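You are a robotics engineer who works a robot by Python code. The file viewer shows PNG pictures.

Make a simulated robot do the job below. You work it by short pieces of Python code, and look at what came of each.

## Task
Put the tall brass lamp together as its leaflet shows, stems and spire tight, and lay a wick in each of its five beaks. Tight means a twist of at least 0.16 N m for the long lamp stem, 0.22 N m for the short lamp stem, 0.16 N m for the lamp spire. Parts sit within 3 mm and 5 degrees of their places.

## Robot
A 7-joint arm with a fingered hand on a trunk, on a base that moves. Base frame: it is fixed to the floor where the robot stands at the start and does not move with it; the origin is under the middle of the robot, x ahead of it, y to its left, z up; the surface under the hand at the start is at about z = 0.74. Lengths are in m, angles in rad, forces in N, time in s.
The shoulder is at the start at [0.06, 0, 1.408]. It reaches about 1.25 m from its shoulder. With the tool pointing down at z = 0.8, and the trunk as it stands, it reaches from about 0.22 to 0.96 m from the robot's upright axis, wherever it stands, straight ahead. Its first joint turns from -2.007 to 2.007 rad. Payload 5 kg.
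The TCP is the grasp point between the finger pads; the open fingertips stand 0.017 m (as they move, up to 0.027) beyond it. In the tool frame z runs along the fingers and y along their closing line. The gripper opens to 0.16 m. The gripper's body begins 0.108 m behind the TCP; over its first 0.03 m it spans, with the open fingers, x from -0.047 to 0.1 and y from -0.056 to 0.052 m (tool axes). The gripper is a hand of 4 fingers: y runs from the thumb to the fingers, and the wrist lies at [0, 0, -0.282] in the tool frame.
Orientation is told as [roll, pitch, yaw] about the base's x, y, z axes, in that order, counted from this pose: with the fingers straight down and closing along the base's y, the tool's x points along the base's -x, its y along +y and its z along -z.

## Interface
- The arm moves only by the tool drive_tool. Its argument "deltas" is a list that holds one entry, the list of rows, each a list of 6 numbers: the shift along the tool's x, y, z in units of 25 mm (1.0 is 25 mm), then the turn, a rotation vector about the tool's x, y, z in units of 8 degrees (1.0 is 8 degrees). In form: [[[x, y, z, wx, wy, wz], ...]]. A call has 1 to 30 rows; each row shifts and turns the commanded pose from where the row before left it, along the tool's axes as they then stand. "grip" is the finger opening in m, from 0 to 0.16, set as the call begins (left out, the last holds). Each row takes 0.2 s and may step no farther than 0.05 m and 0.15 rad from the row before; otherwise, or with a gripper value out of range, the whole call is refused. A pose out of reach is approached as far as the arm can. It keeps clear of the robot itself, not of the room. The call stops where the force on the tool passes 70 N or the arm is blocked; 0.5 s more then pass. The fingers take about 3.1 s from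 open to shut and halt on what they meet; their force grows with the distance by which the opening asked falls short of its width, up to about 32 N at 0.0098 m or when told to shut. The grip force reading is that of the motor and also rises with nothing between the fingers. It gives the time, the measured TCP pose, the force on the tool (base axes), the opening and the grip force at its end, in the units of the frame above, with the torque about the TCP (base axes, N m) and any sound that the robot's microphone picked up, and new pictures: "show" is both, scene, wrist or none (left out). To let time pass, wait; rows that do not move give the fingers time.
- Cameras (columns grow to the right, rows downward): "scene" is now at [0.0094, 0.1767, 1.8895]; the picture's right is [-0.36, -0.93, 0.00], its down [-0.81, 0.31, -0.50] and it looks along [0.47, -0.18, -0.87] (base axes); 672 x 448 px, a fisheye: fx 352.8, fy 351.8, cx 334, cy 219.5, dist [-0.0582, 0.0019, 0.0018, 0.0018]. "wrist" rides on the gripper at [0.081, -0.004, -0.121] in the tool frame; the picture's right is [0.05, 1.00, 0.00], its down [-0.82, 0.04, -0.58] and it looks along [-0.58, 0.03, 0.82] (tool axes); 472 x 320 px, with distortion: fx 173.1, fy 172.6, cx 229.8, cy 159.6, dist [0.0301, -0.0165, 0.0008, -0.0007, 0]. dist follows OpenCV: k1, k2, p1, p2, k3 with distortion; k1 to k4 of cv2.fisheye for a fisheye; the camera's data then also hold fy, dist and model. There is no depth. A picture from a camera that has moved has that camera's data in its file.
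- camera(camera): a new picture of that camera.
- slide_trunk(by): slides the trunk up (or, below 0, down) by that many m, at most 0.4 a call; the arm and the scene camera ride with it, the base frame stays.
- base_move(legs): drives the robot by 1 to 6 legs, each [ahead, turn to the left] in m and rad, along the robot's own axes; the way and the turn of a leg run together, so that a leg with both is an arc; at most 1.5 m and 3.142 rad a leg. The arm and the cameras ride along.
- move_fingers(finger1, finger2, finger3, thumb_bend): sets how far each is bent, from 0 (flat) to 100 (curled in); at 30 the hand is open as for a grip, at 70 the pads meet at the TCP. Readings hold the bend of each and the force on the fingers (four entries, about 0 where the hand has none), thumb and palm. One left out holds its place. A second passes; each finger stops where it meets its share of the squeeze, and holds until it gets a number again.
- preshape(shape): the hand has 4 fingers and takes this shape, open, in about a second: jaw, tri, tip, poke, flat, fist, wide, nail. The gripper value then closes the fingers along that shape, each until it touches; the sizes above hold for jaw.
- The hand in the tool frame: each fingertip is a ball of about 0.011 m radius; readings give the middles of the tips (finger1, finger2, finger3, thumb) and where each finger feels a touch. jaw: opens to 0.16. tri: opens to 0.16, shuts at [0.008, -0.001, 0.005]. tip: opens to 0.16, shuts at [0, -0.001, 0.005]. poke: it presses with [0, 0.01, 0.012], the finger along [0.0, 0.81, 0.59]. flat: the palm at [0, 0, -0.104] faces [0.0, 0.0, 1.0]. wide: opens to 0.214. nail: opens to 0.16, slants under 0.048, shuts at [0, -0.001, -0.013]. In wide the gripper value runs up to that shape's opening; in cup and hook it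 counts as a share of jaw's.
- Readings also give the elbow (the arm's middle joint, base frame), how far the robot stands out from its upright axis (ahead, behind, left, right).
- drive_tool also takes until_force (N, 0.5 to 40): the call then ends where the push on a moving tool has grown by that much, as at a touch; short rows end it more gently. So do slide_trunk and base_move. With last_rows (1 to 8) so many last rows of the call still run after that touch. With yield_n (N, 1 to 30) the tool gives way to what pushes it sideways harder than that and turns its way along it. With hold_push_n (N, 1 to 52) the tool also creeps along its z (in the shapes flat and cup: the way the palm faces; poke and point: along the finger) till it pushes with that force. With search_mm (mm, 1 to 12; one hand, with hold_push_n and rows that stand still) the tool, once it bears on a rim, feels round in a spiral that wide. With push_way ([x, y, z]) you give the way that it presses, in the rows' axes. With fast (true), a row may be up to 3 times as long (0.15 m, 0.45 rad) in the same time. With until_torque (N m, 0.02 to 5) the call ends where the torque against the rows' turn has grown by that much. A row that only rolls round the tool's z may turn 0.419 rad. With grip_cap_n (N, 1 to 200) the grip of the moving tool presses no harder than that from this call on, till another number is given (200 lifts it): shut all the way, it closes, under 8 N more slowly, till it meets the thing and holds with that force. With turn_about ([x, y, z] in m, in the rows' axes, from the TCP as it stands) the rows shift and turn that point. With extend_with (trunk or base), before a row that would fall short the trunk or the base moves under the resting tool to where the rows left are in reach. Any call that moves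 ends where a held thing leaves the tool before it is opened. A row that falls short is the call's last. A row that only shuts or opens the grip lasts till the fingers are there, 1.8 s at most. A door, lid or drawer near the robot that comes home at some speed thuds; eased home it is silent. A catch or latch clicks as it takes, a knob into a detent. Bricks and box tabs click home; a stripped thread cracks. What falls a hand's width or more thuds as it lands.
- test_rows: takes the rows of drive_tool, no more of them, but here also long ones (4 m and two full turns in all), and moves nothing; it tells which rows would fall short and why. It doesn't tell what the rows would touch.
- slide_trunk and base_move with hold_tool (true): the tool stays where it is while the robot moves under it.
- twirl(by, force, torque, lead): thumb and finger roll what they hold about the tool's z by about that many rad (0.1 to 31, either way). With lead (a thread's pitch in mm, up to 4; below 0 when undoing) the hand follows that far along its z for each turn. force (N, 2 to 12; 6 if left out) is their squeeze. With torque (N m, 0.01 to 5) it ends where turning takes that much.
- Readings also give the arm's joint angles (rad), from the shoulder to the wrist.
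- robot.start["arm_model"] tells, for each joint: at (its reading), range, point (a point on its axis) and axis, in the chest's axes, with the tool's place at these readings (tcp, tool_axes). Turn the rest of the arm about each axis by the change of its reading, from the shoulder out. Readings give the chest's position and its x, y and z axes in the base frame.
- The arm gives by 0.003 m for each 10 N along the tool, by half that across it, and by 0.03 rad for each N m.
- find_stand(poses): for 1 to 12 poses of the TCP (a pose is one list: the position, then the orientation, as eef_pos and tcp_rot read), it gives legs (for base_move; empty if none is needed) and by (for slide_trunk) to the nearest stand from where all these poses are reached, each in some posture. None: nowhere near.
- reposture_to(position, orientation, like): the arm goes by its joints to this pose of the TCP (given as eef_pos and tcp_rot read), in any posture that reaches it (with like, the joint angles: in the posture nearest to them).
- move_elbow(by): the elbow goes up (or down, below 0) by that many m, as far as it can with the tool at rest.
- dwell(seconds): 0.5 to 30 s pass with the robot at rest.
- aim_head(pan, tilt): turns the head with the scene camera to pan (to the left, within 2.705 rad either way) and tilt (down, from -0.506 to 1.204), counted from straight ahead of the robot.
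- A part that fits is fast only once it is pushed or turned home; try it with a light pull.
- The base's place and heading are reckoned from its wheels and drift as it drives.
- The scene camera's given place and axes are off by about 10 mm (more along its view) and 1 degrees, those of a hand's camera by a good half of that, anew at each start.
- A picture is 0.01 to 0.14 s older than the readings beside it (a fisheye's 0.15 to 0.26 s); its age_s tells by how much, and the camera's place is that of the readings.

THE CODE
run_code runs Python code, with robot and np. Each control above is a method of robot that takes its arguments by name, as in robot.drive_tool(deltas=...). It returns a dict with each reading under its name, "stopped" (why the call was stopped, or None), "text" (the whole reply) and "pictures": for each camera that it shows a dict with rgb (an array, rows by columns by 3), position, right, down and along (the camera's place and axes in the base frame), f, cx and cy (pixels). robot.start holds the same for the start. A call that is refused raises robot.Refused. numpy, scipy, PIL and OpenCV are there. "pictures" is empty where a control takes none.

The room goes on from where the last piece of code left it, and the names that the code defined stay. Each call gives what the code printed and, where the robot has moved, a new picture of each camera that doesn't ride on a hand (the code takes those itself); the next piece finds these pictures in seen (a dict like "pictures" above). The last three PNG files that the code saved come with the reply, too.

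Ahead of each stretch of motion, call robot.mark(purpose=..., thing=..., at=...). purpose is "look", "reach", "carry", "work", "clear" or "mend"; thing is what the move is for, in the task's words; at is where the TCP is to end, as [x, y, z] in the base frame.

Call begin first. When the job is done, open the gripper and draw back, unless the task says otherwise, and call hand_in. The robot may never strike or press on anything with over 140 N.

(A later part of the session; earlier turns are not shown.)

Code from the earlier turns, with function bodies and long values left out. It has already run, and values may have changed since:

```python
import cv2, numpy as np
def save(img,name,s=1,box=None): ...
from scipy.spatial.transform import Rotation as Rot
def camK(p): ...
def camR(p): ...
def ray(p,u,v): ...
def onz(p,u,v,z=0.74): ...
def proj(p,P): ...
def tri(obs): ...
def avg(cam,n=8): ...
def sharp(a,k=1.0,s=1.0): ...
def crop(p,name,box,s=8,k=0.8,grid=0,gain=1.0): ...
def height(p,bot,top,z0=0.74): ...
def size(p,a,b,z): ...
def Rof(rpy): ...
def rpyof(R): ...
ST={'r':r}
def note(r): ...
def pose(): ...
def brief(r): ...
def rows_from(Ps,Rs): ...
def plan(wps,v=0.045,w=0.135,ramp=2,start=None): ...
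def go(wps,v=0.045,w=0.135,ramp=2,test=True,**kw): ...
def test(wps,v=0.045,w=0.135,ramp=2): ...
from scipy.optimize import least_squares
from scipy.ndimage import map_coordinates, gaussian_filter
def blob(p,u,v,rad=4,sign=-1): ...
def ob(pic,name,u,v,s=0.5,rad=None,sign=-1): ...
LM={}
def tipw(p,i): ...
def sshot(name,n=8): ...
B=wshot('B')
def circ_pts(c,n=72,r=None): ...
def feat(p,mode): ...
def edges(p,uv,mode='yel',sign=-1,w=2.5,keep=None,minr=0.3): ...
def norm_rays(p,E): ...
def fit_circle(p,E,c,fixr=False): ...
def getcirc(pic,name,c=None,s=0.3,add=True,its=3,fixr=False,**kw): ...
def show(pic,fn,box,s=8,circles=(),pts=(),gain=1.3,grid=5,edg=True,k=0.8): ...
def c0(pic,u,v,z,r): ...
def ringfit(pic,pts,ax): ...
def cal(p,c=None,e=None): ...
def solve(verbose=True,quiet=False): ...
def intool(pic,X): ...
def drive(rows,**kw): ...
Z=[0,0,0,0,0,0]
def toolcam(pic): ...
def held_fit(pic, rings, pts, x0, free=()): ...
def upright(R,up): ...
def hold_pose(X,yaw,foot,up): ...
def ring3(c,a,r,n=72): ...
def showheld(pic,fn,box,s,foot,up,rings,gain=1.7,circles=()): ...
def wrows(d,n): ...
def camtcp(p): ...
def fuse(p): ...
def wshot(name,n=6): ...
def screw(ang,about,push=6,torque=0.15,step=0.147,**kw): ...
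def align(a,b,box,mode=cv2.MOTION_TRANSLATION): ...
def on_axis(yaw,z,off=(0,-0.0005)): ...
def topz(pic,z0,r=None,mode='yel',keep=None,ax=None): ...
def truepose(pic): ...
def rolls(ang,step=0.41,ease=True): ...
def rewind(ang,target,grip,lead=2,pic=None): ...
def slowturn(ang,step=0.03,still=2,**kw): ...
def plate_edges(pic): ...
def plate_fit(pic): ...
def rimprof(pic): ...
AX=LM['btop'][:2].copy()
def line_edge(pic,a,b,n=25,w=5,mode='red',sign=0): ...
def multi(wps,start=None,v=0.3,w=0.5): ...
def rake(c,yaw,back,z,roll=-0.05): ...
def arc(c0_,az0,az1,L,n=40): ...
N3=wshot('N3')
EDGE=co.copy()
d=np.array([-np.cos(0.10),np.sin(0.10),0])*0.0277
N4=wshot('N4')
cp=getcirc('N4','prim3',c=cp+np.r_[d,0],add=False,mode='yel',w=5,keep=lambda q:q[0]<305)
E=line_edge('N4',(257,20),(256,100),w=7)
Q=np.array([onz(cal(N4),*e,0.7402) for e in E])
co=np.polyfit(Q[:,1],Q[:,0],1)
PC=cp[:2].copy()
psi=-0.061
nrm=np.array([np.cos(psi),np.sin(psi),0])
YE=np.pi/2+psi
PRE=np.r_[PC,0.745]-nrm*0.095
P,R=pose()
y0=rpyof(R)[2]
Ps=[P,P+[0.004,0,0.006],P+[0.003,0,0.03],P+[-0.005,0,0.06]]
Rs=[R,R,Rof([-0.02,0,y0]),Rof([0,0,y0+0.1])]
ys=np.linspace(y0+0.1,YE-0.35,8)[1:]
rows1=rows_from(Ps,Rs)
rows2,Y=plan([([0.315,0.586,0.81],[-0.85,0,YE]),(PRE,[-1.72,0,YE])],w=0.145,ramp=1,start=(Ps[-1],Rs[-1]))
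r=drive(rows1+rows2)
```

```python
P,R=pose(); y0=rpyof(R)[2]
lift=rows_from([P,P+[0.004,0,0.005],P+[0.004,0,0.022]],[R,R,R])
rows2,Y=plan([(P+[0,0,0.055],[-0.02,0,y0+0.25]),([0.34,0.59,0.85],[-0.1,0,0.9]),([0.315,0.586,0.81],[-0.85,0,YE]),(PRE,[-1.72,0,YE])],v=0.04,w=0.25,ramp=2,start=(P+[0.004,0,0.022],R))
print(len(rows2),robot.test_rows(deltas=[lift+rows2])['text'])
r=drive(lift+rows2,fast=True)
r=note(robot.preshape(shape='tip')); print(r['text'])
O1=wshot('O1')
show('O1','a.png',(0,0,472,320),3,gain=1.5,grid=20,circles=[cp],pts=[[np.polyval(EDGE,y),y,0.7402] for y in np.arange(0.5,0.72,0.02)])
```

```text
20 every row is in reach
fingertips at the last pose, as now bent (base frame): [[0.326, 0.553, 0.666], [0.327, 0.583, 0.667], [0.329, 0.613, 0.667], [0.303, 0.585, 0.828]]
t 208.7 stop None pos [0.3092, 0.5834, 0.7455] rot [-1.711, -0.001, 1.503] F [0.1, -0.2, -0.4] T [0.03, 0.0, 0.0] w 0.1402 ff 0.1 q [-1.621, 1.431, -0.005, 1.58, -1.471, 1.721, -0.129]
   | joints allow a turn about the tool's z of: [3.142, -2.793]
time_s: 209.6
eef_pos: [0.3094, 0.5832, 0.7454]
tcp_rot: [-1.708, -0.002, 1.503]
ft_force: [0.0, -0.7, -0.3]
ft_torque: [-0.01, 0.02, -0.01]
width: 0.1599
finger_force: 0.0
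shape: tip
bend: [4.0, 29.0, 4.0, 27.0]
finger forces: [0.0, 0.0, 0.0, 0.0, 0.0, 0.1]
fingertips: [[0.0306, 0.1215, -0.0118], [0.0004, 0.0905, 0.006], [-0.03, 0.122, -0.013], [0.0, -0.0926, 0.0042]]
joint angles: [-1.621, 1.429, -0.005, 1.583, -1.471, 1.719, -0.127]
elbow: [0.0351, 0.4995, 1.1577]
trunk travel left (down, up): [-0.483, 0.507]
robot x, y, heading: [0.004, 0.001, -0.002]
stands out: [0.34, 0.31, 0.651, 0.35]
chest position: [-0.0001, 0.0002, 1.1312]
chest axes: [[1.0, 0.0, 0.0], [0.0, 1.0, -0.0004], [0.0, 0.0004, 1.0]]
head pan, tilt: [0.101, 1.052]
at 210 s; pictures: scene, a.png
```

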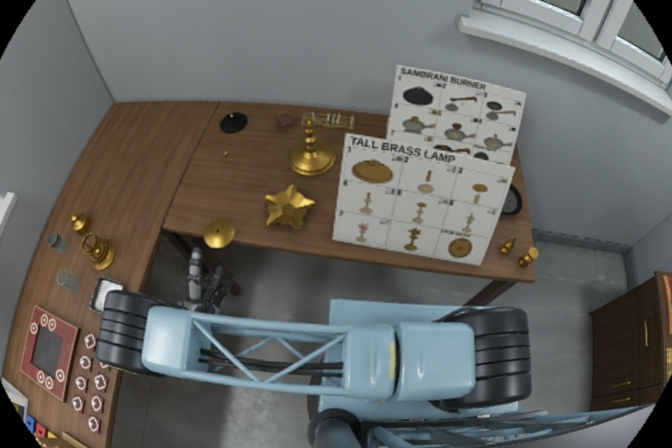

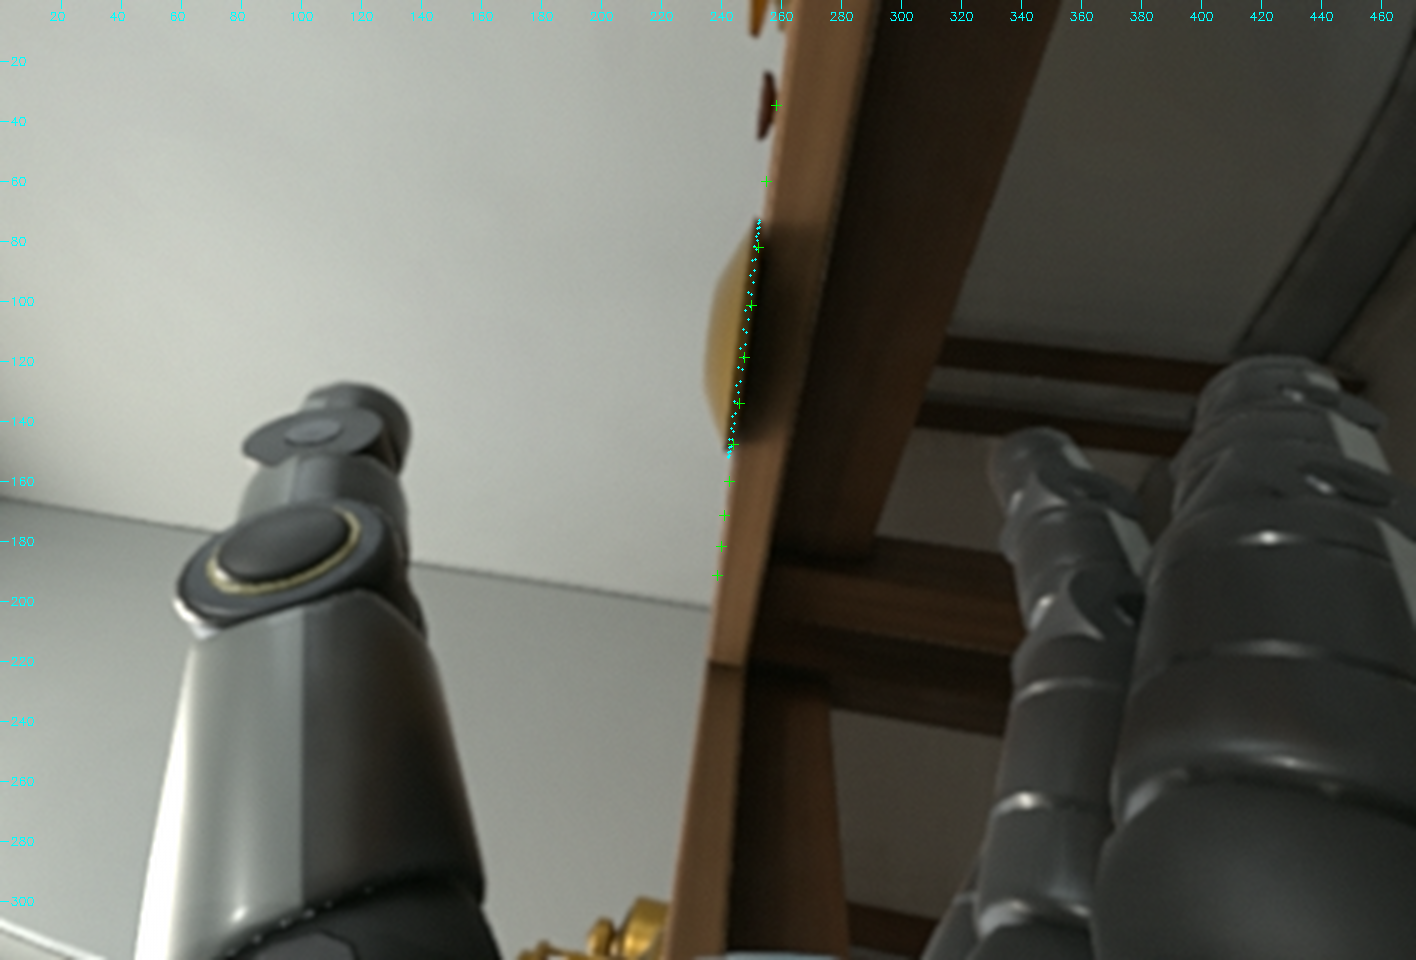

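```python
p=cal(O1)
show('O1','a.png',(220,60,285,165),11,gain=1.7,edg=False,circles=[np.r_[PC,0.7402,0.0466]],pts=[np.r_[PC,0.7522]])
def prof(u,v):
    d=ray(p,u,v); o=p['position']; t=((PC-o[:2])@d[:2])/(d[:2]@d[:2]); X=o+t*d
    return np.cross(d[:2]/np.linalg.norm(d[:2]),X[:2]-PC).round(4),X[2].round(4)
g=gaussian_filter(feat(O1,'yel'),0.5)
for v in range(74,151,4):
    s=np.arange(228,254,.1); val=map_coordinates(g,[np.full(len(s),v),s],order=3); k=np.argmax(np.gradient(val)); print(v,s[k].round(1),prof(s[k],v))
print('apron',[tri([(p,u,v),(cal(B),1e3,0)])[0] if False else None for u,v in[]])
```

```text
74 250.7 (np.float64(-0.0453), np.float64(0.7432))
78 247.6 (np.float64(-0.041), np.float64(0.7462))
82 245.8 (np.float64(-0.0367), np.float64(0.7478))
86 243.7 (np.float64(-0.0323), np.float64(0.7497))
90 241.8 (np.float64(-0.0278), np.float64(0.7515))
94 240.1 (np.float64(-0.0232), np.float64(0.753))
98 238.2 (np.float64(-0.0185), np.float64(0.7548))
102 237.0 (np.float64(-0.0138), np.float64(0.7558))
106 235.9 (np.float64(-0.009), np.float64(0.7566))
110 235.7 (np.float64(-0.0043), np.float64(0.7564))
114 235.5 (np.float64(0.0006), np.float64(0.7561))
118 235.4 (np.float64(0.0054), np.float64(0.7556))
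122 234.7 (np.float64(0.0104), np.float64(0.7559))
126 235.1 (np.float64(0.0153), np.float64(0.7548))
130 235.2 (np.float64(0.0202), np.float64(0.754))
134 236.1 (np.float64(0.0251), np.float64(0.7523))
138 237.9 (np.float64(0.0299), np.float64(0.7493))
142 238.6 (np.float64(0.0348), np.float64(0.7478))
146 239.2 (np.float64(0.0397), np.float64(0.7463))
150 242.7 (np.float64(0.0442), np.float64(0.7412))
apron []
at 210 s; pictures: a.png
```

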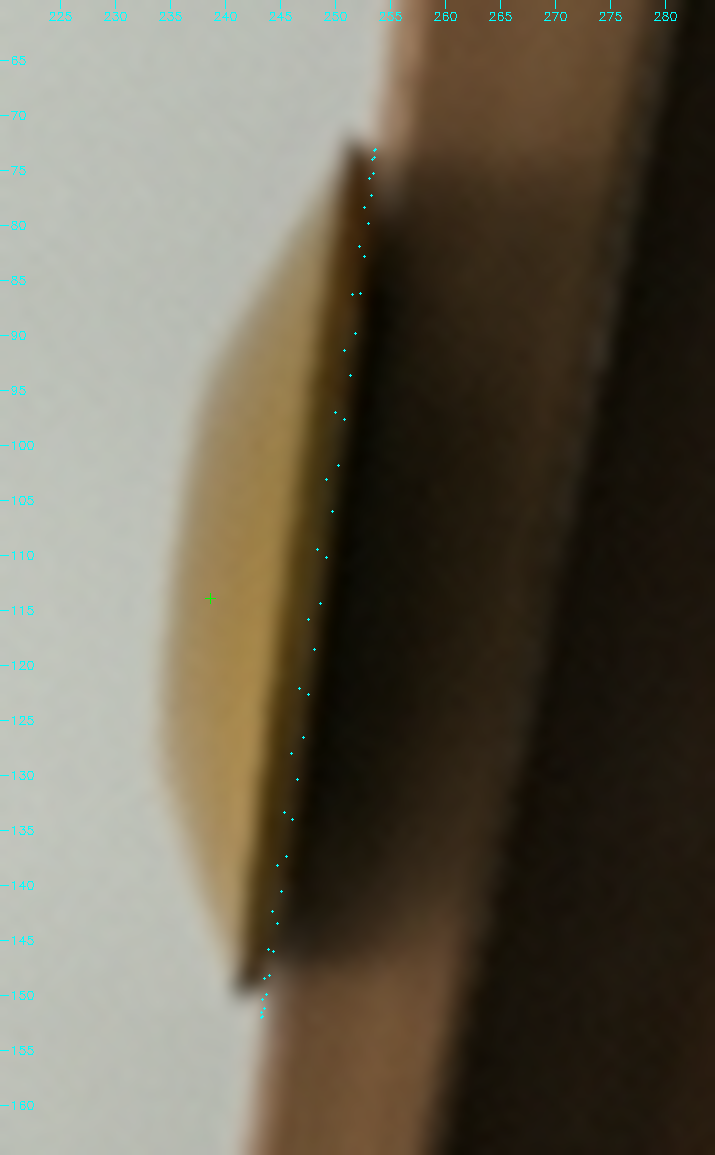

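```python
PCt=PC+np.array([0,-0.0005])
G0=np.r_[PCt,0.748]-nrm*0.0388; print(G0)
P,R=truepose('O1')
rows,Y=plan([(G0-nrm*0.012,[-1.708,0,YE])],v=0.006,ramp=1,start=(P,R))
r=drive(rows,grip=0.036)
print(r['fingertips'])
O2=wshot('O2')
show('O2','a.png',(170,60,330,220),7,gain=1.7,edg=False,circles=[np.r_[PC,0.7402,0.0466]])
```

```text
[0.3661 0.5813 0.748 ]
t 211.9 stop None pos [0.3526, 0.5838, 0.7471] rot [-1.711, -0.001, 1.512] F [0.2, -1.3, -0.1] T [0.01, 0.0, 0.01] w 0.0468 ff 2.2 q [-1.585, 1.426, -0.047, 1.593, -1.517, 1.67, -0.124]
   | joints allow a turn about the tool's z of: [3.142, -2.793]
[[0.0301, 0.1211, -0.0117], [-0.0003, 0.0289, 0.0061], [-0.0306, 0.1223, -0.0119], [0.0002, -0.0405, 0.0044]]
at 212 s; pictures: scene, a.png
```

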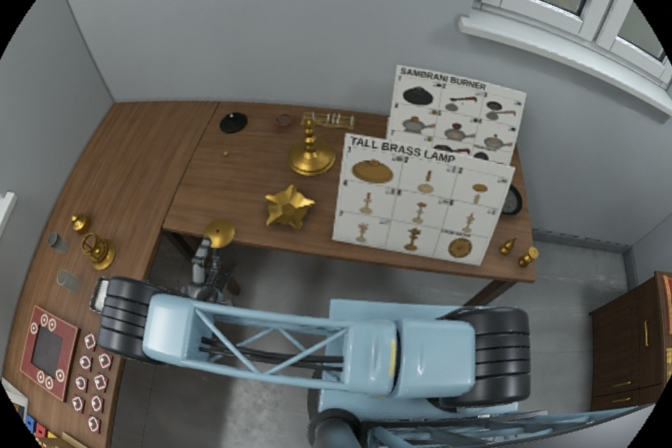

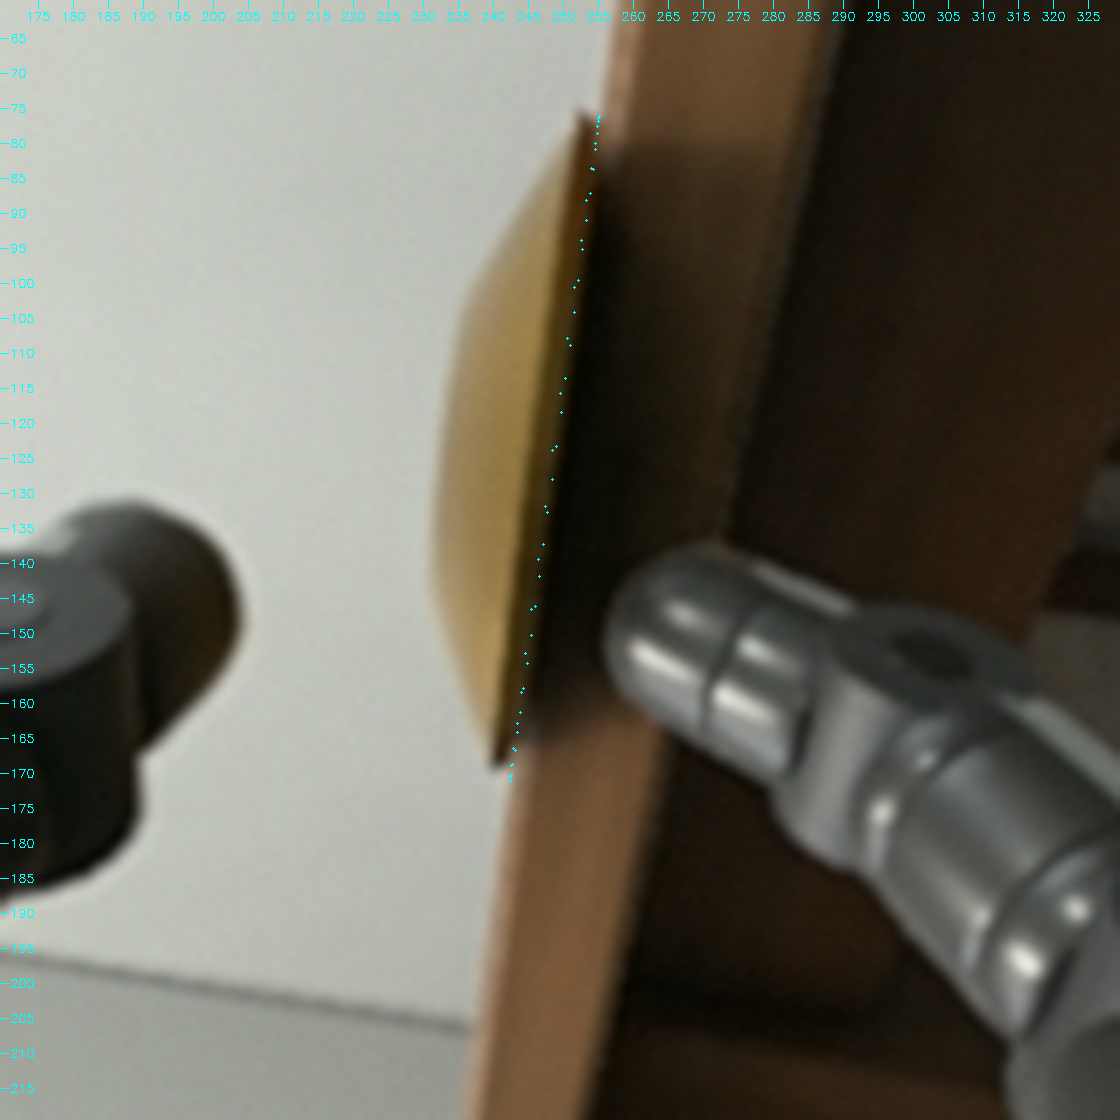

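```python
P,R=truepose('O2'); G0=np.array([0.3665,0.5803,0.7478])
r=drive(wrows(G0-P,4),until_force=3,grip=0.026)
print(r['fingertips'])
r=drive([Z]*5,grip=0.0,grip_cap_n=32)
print(r['fingertips'],r['finger forces'])
O3=wshot('O3')
show('O3','a.png',(170,60,330,220),7,gain=1.7,edg=False,circles=[np.r_[PC,0.7402,0.0466]])
```

```text
t 213.3 stop None pos [0.3684, 0.5789, 0.747] rot [-1.711, -0.001, 1.512] F [-0.2, 0.4, -0.3] T [0.01, -0.03, 0.04] w 0.0265 ff 0.0 q [-1.573, 1.426, -0.061, 1.602, -1.529, 1.656, -0.115]
   | joints allow a turn about the tool's z of: [3.142, -2.793]
[[0.0302, 0.1239, -0.0147], [0.0005, 0.0217, 0.0064], [-0.0308, 0.1197, -0.0088], [0.0004, -0.0255, 0.0031]]
t 216.1 stop None pos [0.3685, 0.579, 0.747] rot [-1.714, -0.001, 1.513] F [1.1, -0.7, -1.2] T [-0.01, -0.11, 0.0] w 0.0028 ff 32.3 q [-1.573, 1.426, -0.061, 1.602, -1.529, 1.658, -0.115]
   | mean force: [0.44, -0.23, 0.32]
   | touch: [-, [-0.0002, 0.0018, 0.0031], -, [-0.0002, -0.0029, 0.006]]
   | joints allow a turn about the tool's z of: [3.142, -2.793]
[[0.0304, 0.1006, 0.0028], [-0.0002, 0.0091, 0.0048], [-0.0304, 0.0971, 0.0041], [-0.0001, -0.0119, 0.0029]] [0.0, 27.2, 0.0, 0.0, 26.1, 0.0]
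at 216 s; pictures: scene, a.png
```

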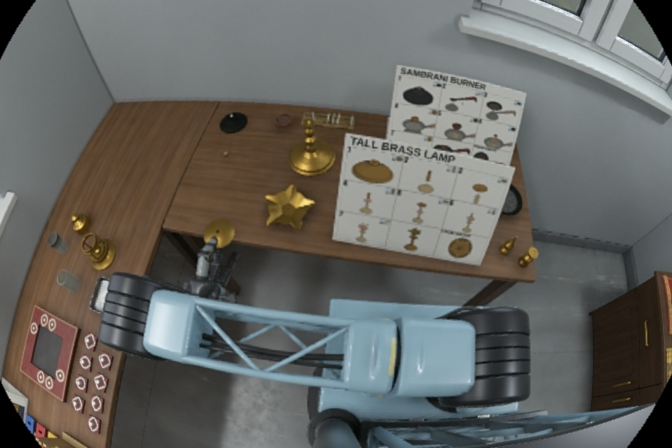

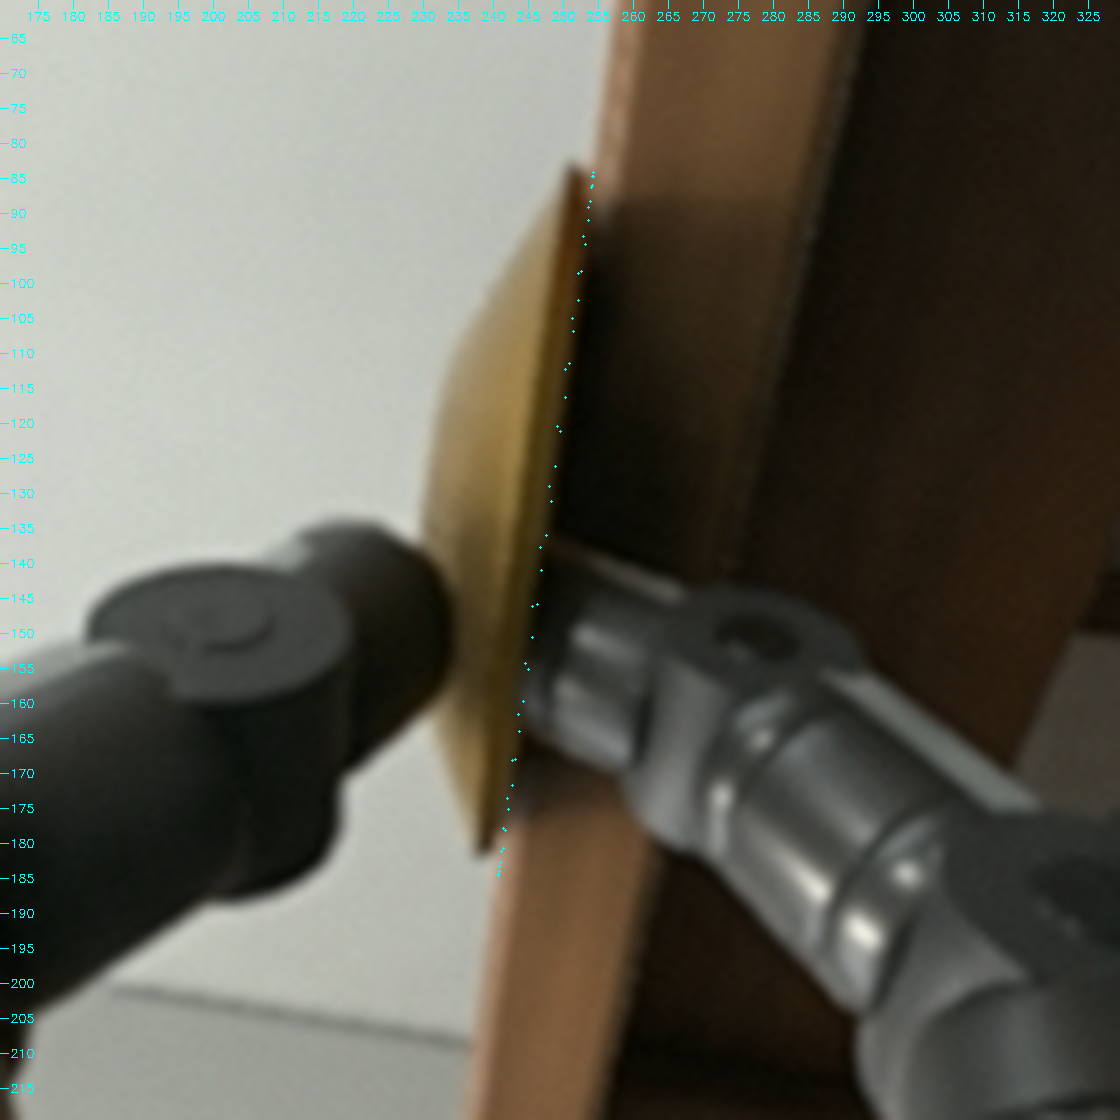

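```python
robot.mark(purpose='carry',thing='drip plate',at=[0.668,0.36,0.905])
r=go([([0.365,0.579,0.765],[-1.714,0,YE]),([0.352,0.580,0.795],[-1.68,0,YE])],v=0.008,ramp=2)
print(r['fingertips'],r['finger forces'])
O4=wshot('O4')
show('O4','a.png',(170,60,330,220),7,gain=1.7,edg=False)
```

```text
t 218.0 stop None pos [0.3516, 0.5805, 0.7955] rot [-1.679, 0.005, 1.508] F [-0.5, -0.7, -2.9] T [0.03, 0.08, -0.01] w 0.0029 ff 32.0 q [-1.581, 1.306, -0.035, 1.703, -1.52, 1.653, -0.14]
   | touch: [-, [0.0002, 0.0019, 0.0049], -, [0.0007, -0.003, 0.0039]]
   | joints allow a turn about the tool's z of: [3.142, -2.793]
[[0.0304, 0.1006, 0.0028], [-0.0002, 0.0091, 0.0048], [-0.0302, 0.0949, 0.0047], [-0.0001, -0.0119, 0.0029]] [0.0, 30.1, 0.1, 0.0, 27.0, 0.1]
at 218 s; pictures: scene, a.png
```

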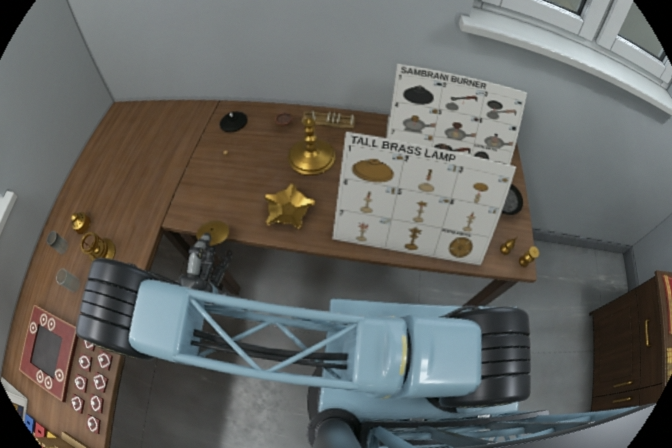

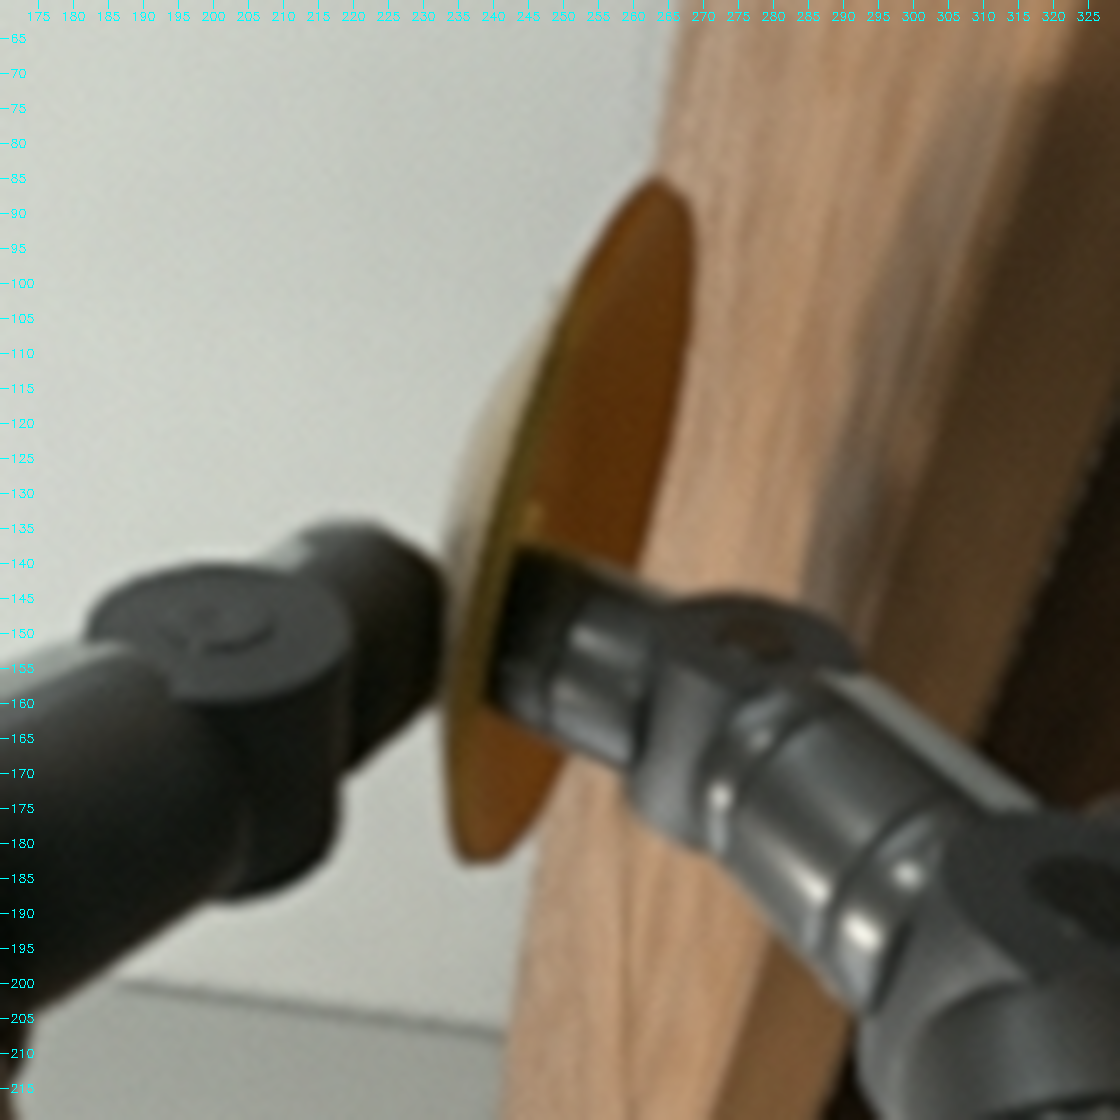

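```python
wp=[([0.385,0.58,0.86],[-1.25,0,1.42]),([0.47,0.58,0.875],[-0.55,0,0.75]),([0.52,0.565,0.875],[0,0,-0.2]),([0.555,0.52,0.89],[0.6,0,-1.2]),([0.60,0.41,0.935],[1.27,0,-1.9])]
Y=test(wp,v=0.03,w=0.19,ramp=2)
r=go(wp,v=0.03,w=0.19,ramp=2,fast=True)
print(r['fingertips'],r['finger forces'])
Q1=wshot('Q1'); SQ1=sshot('SQ1')
show('Q1','a.png',(0,0,472,320),3,gain=1.5,grid=20,circles=[np.r_[AX,0.893,0.0167],LM['brim']])
show('SQ1','b.png',(230,70,350,190),9,gain=1.4,circles=[np.r_[AX,0.893,0.0167]])
```

```text
27 would fall short: row 24 (row 24: the arm would meet the robot's body; short by 0.02 m and 0.14 rad; another posture of the arm reaches the last pose; with extend_with the robot looks for a place from which the rows are in reach)
fingertips at the last pose, as now bent (base frame): [[0.641, 0.428, 1.03], [0.608, 0.408, 0.942], [0.622, 0.371, 1.024], [0.6, 0.41, 0.922]]
t 224.0 stop None pos [0.571, 0.4846, 0.9059] rot [0.865, 0.004, -1.516] F [-0.8, -0.4, -2.4] T [-0.01, 0.08, -0.05] w 0.003 ff 31.9 q [-1.782, 0.981, -0.991, 2.087, 0.349, -0.045, 0.84]
   | touch: [-, [0.0002, 0.0022, 0.0044], -, [0.0012, -0.0033, 0.0049]]
   | out of reach, approached as far as the arm can: row 24 (row 24: the arm would meet the robot's body; short by 0.02 m and 0.14 rad)
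   | joints allow a turn about the tool's z of: [3.316, -0.175]
[[0.0304, 0.1006, 0.0028], [-0.0002, 0.0091, 0.0048], [-0.0302, 0.0949, 0.0047], [0.0, -0.0109, 0.0036]] [0.0, 27.3, 0.0, 0.0, 28.3, 0.1]
at 224 s; pictures: scene, a.png, b.png
```

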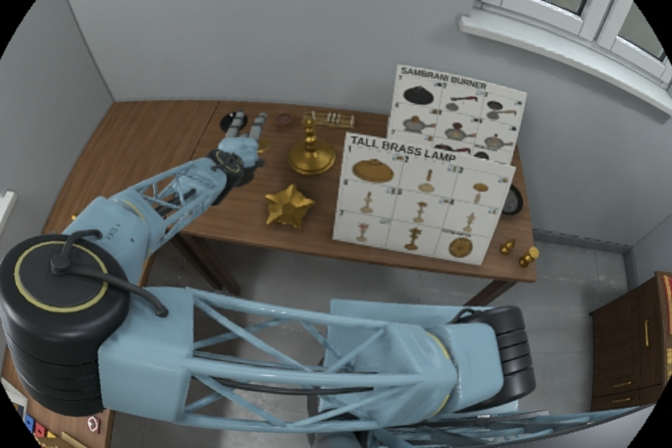

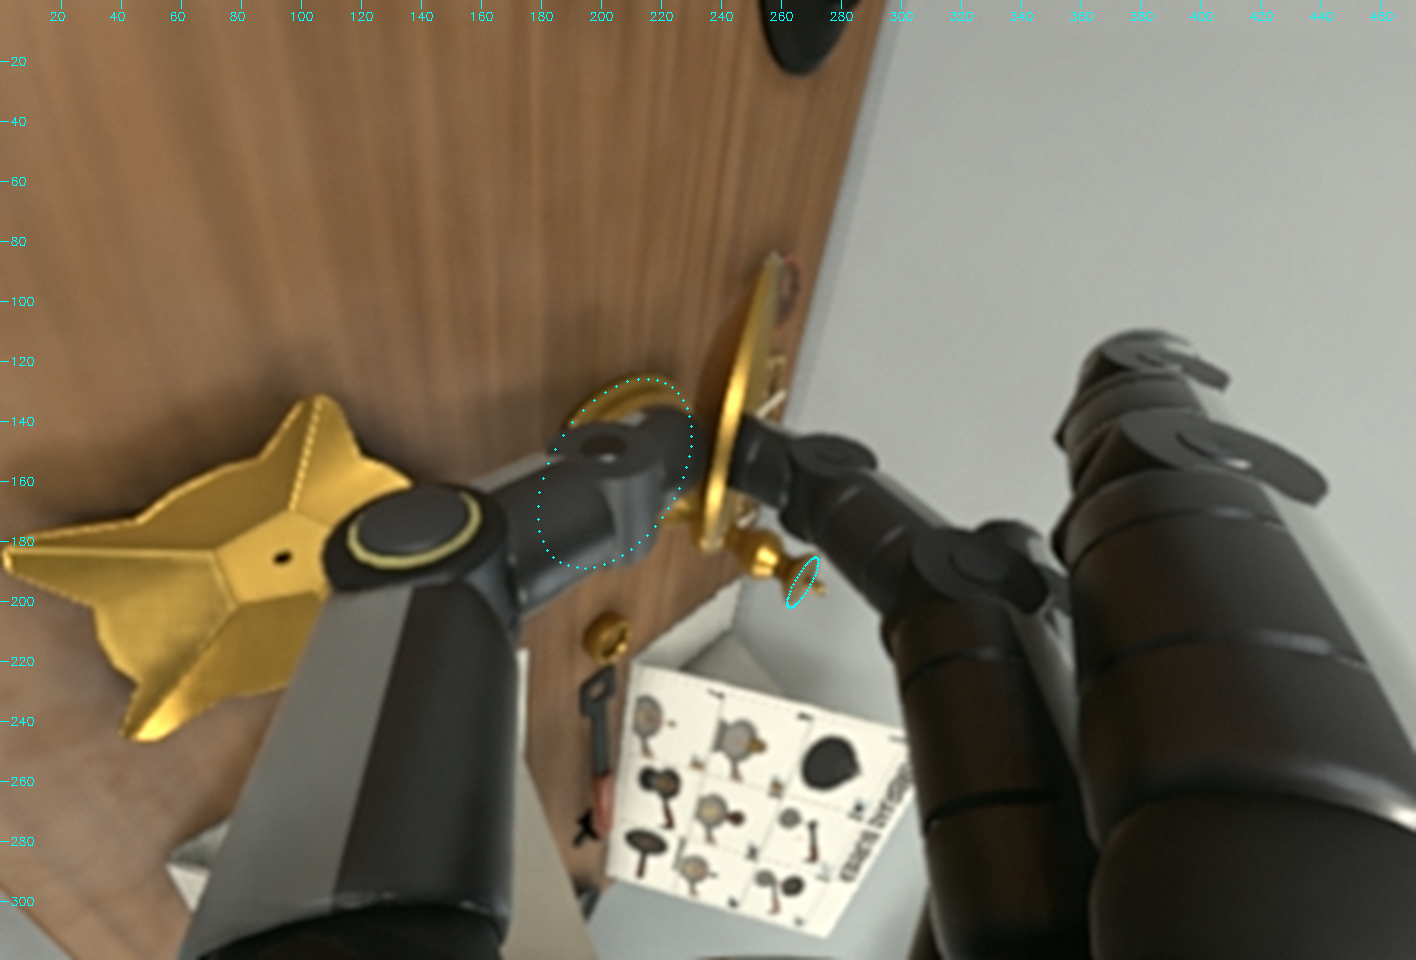

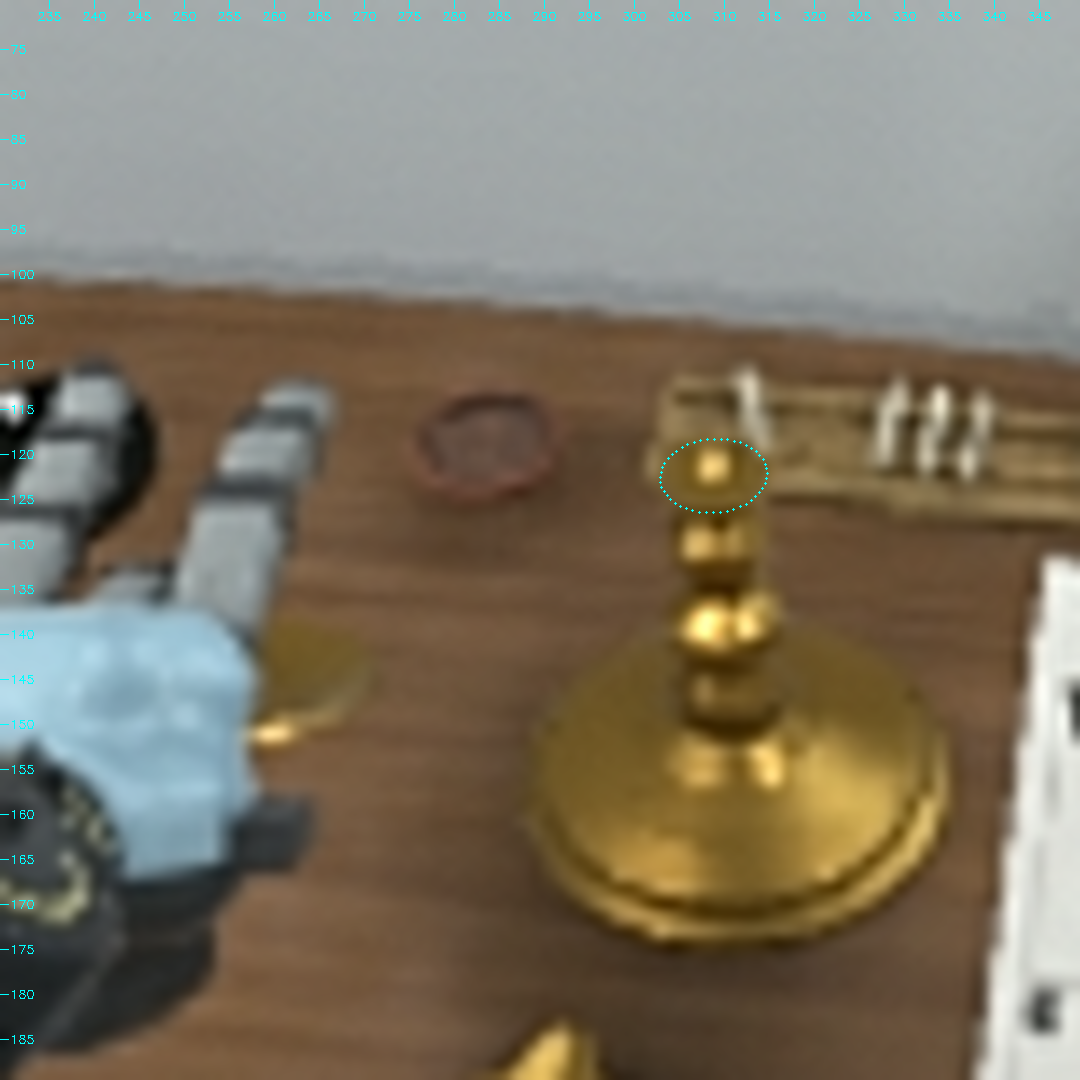

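```python
AM=robot.start['arm_model']; q0=np.array(AM['at']); Pj=np.array(AM['point']); Aj=np.array(AM['axis']); Aj/=np.linalg.norm(Aj,axis=1)[:,None]; QR=np.array(AM['range'])
def fk(q,chest=None):
    chest=np.array(ST['r']['chest position']) if chest is None else chest
    R=np.eye(3);t=np.zeros(3);pts=[]
    for i in range(7):
        pts.append(R@Pj[i]+t+chest); Ri=Rot.from_rotvec(Aj[i]*(q[i]-q0[i])).as_matrix(); t=R@(Pj[i]-Ri@Pj[i])+t; R=R@Ri
    return R@np.array(AM['tcp'])+t+chest,R@np.array(AM['tool_axes']).T,np.array(pts)
def ik(P,R,qi,q3=None,chest=None):
    def f(q):
        p,r,_=fk(q,chest); e=[(p-P)*10,Rot.from_matrix(R.T@r).as_rotvec(),(q-qi)*1e-3]
        if q3 is not None: e.append([(q[2]-q3)*.3])
        return np.concatenate(e)
    s=least_squares(f,np.clip(qi,QR[:,0]+1e-3,QR[:,1]-1e-3),bounds=(QR[:,0],QR[:,1])); return s.x,np.abs(s.fun[:6]).max()
q=np.array(ST['r']['joint angles']); print(fk(q)[0],ST['r']['eef_pos'],ST['r']['elbow'])
P,R=pose(); qi=q
for q3 in(-0.9,-0.7,-0.5,-0.3,0,0.3):
    qi,e=ik(P,R,qi,q3); print(qi.round(2),round(e,4),fk(qi)[2][3])
print('goal')
Pg,Rg=np.array([0.668,0.36,0.91]),Rof([1.35,0,-1.9]); qi=np.array([-1.2,0.5,-0.3,2.1,-1,-1,1.5])
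for q3 in(-0.9,-0.6,-0.3,0,0.3,0.6):
    qi,e=ik(Pg,Rg,qi,q3); print(qi.round(2),round(e,4),fk(qi)[2][3])
test([([0.60,0.41,0.935],[1.27,0,-1.9])],v=.02,w=.08,ramp=0);test([([0.62,0.40,0.935],[1.27,0,-1.5])],v=.02,w=.08,ramp=0);test([([0.63,0.40,0.935],[1.0,0,-1.5]),([0.665,0.348,0.92],[1.35,0,-1.5])],v=.02,w=.08,ramp=0);
```

```text
[0.5705 0.486  0.9047] [0.571, 0.4846, 0.9059] [0.0061, 0.4266, 1.3847]
[-1.72  0.91 -0.9   2.09  1.16 -0.11 -0.03] 0.0 [0.0316 0.4124 1.4124]
[-1.57  0.8  -0.7   2.09  1.35 -0.27 -0.3 ] 0.0 [0.0854 0.3816 1.4524]
[-1.42  0.72 -0.5   2.09  1.36 -0.41 -0.39] 0.0 [0.1339 0.3529 1.4763]
[-1.26  0.68 -0.3   2.09  1.35 -0.53 -0.44] 0.0 [0.1781 0.326  1.4898]
[-1.01  0.65 -0.    2.09  1.32 -0.69 -0.51] 0.0 [0.2399 0.2874 1.4966]
[-0.76  0.68  0.3   2.09  1.28 -0.85 -0.57] 0.0 [0.3012 0.2481 1.4898]
goal
[-1.63  1.2  -0.9   2.01  1.7  -0.53 -0.17] 0.0 [0.0644 0.4784 1.2805]
[-1.41  1.02 -0.6   2.01  1.52 -0.83 -0.16] 0.0 [0.1561 0.4345 1.3598]
[-1.16  0.92 -0.3   2.01  1.4  -1.07 -0.19] 0.0 [0.2388 0.3831 1.3975]
[-0.91  0.89 -0.    2.01  1.3  -1.28 -0.24] 0.0 [0.3138 0.3285 1.4086]
[-0.66  0.92  0.3   2.01  1.19 -1.48 -0.31] 0.0 [0.3851 0.2691 1.3976]
[-0.41  1.02  0.6   2.01  1.06 -1.7  -0.41] 0.0 [0.4551 0.2015 1.3599]
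7 every row is in reach
fingertips at the last pose, as now bent (base frame): [[0.642, 0.426, 1.03], [0.609, 0.406, 0.941], [0.623, 0.369, 1.024], [0.602, 0.408, 0.923]]
6 every row is in reach
fingertips at the last pose, as now bent (base frame): [[0.652, 0.43, 1.03], [0.629, 0.398, 0.942], [0.656, 0.371, 1.024], [0.622, 0.398, 0.923]]
10 every row is in reach
fingertips at the last pose, as now bent (base frame): [[0.689, 0.378, 1.018], [0.673, 0.346, 0.927], [0.694, 0.318, 1.012], [0.667, 0.346, 0.908]]
at 224 s; pictures: scene
```

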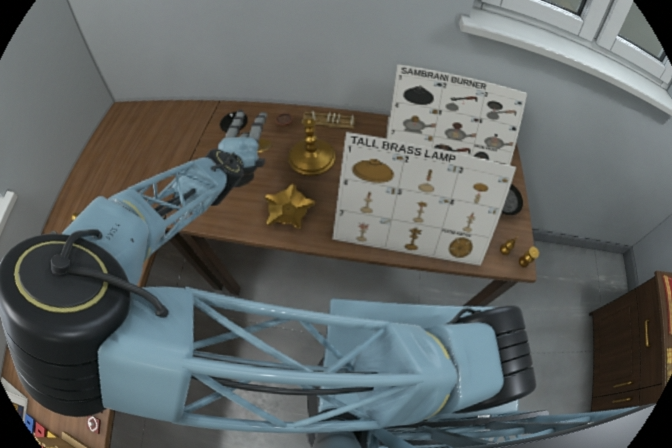

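```python
def safe_go(wps,v=0.045,w=0.135,ramp=2,start=None,**kw):
    rows,Y=plan(wps,v,w,ramp,start=start); assert len(rows)<=30,len(rows)
    t=robot.test_rows(deltas=[rows])
    if not t['text'].startswith('every row'): print('NOT DRIVEN',t['text']); return None
    return drive(rows,**kw)
r=safe_go([([0.585,0.44,0.925],[1.1,0,-1.75]),([0.605,0.385,0.935],[1.33,0,-1.9])],v=0.018,w=0.07,ramp=2)
print(r['fingertips'],r['finger forces'],r['elbow'])
Q2=wshot('Q2'); SQ2=sshot('SQ2')
show('Q2','a.png',(170,60,330,220),8,gain=1.5,circles=[np.r_[AX,0.893,0.0167],LM['brim']])
show('SQ2','b.png',(240,80,350,190),9,gain=1.4,circles=[np.r_[AX,0.893,0.0167]])
```

```text
t 230.0 stop None pos [0.6084, 0.3846, 0.934] rot [1.328, -0.001, -1.895] F [0.1, -0.3, -2.2] T [0.03, 0.06, 0.04] w 0.003 ff 32.5 q [-1.545, 0.955, -0.628, 2.068, 1.648, -0.827, -0.237]
   | touch: [-, [0.0001, 0.002, 0.0039], -, [0.0012, -0.0034, 0.0045]]
   | joints allow a turn about the tool's z of: [3.316, -2.618]
[[0.0304, 0.1006, 0.0028], [-0.0002, 0.0091, 0.0048], [-0.0302, 0.0949, 0.0047], [0.0002, -0.0113, 0.0016]] [0.0, 27.3, 0.0, 0.1, 29.2, 0.0] [0.0956, 0.4252, 1.3892]
at 230 s; pictures: scene, a.png, b.png
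```

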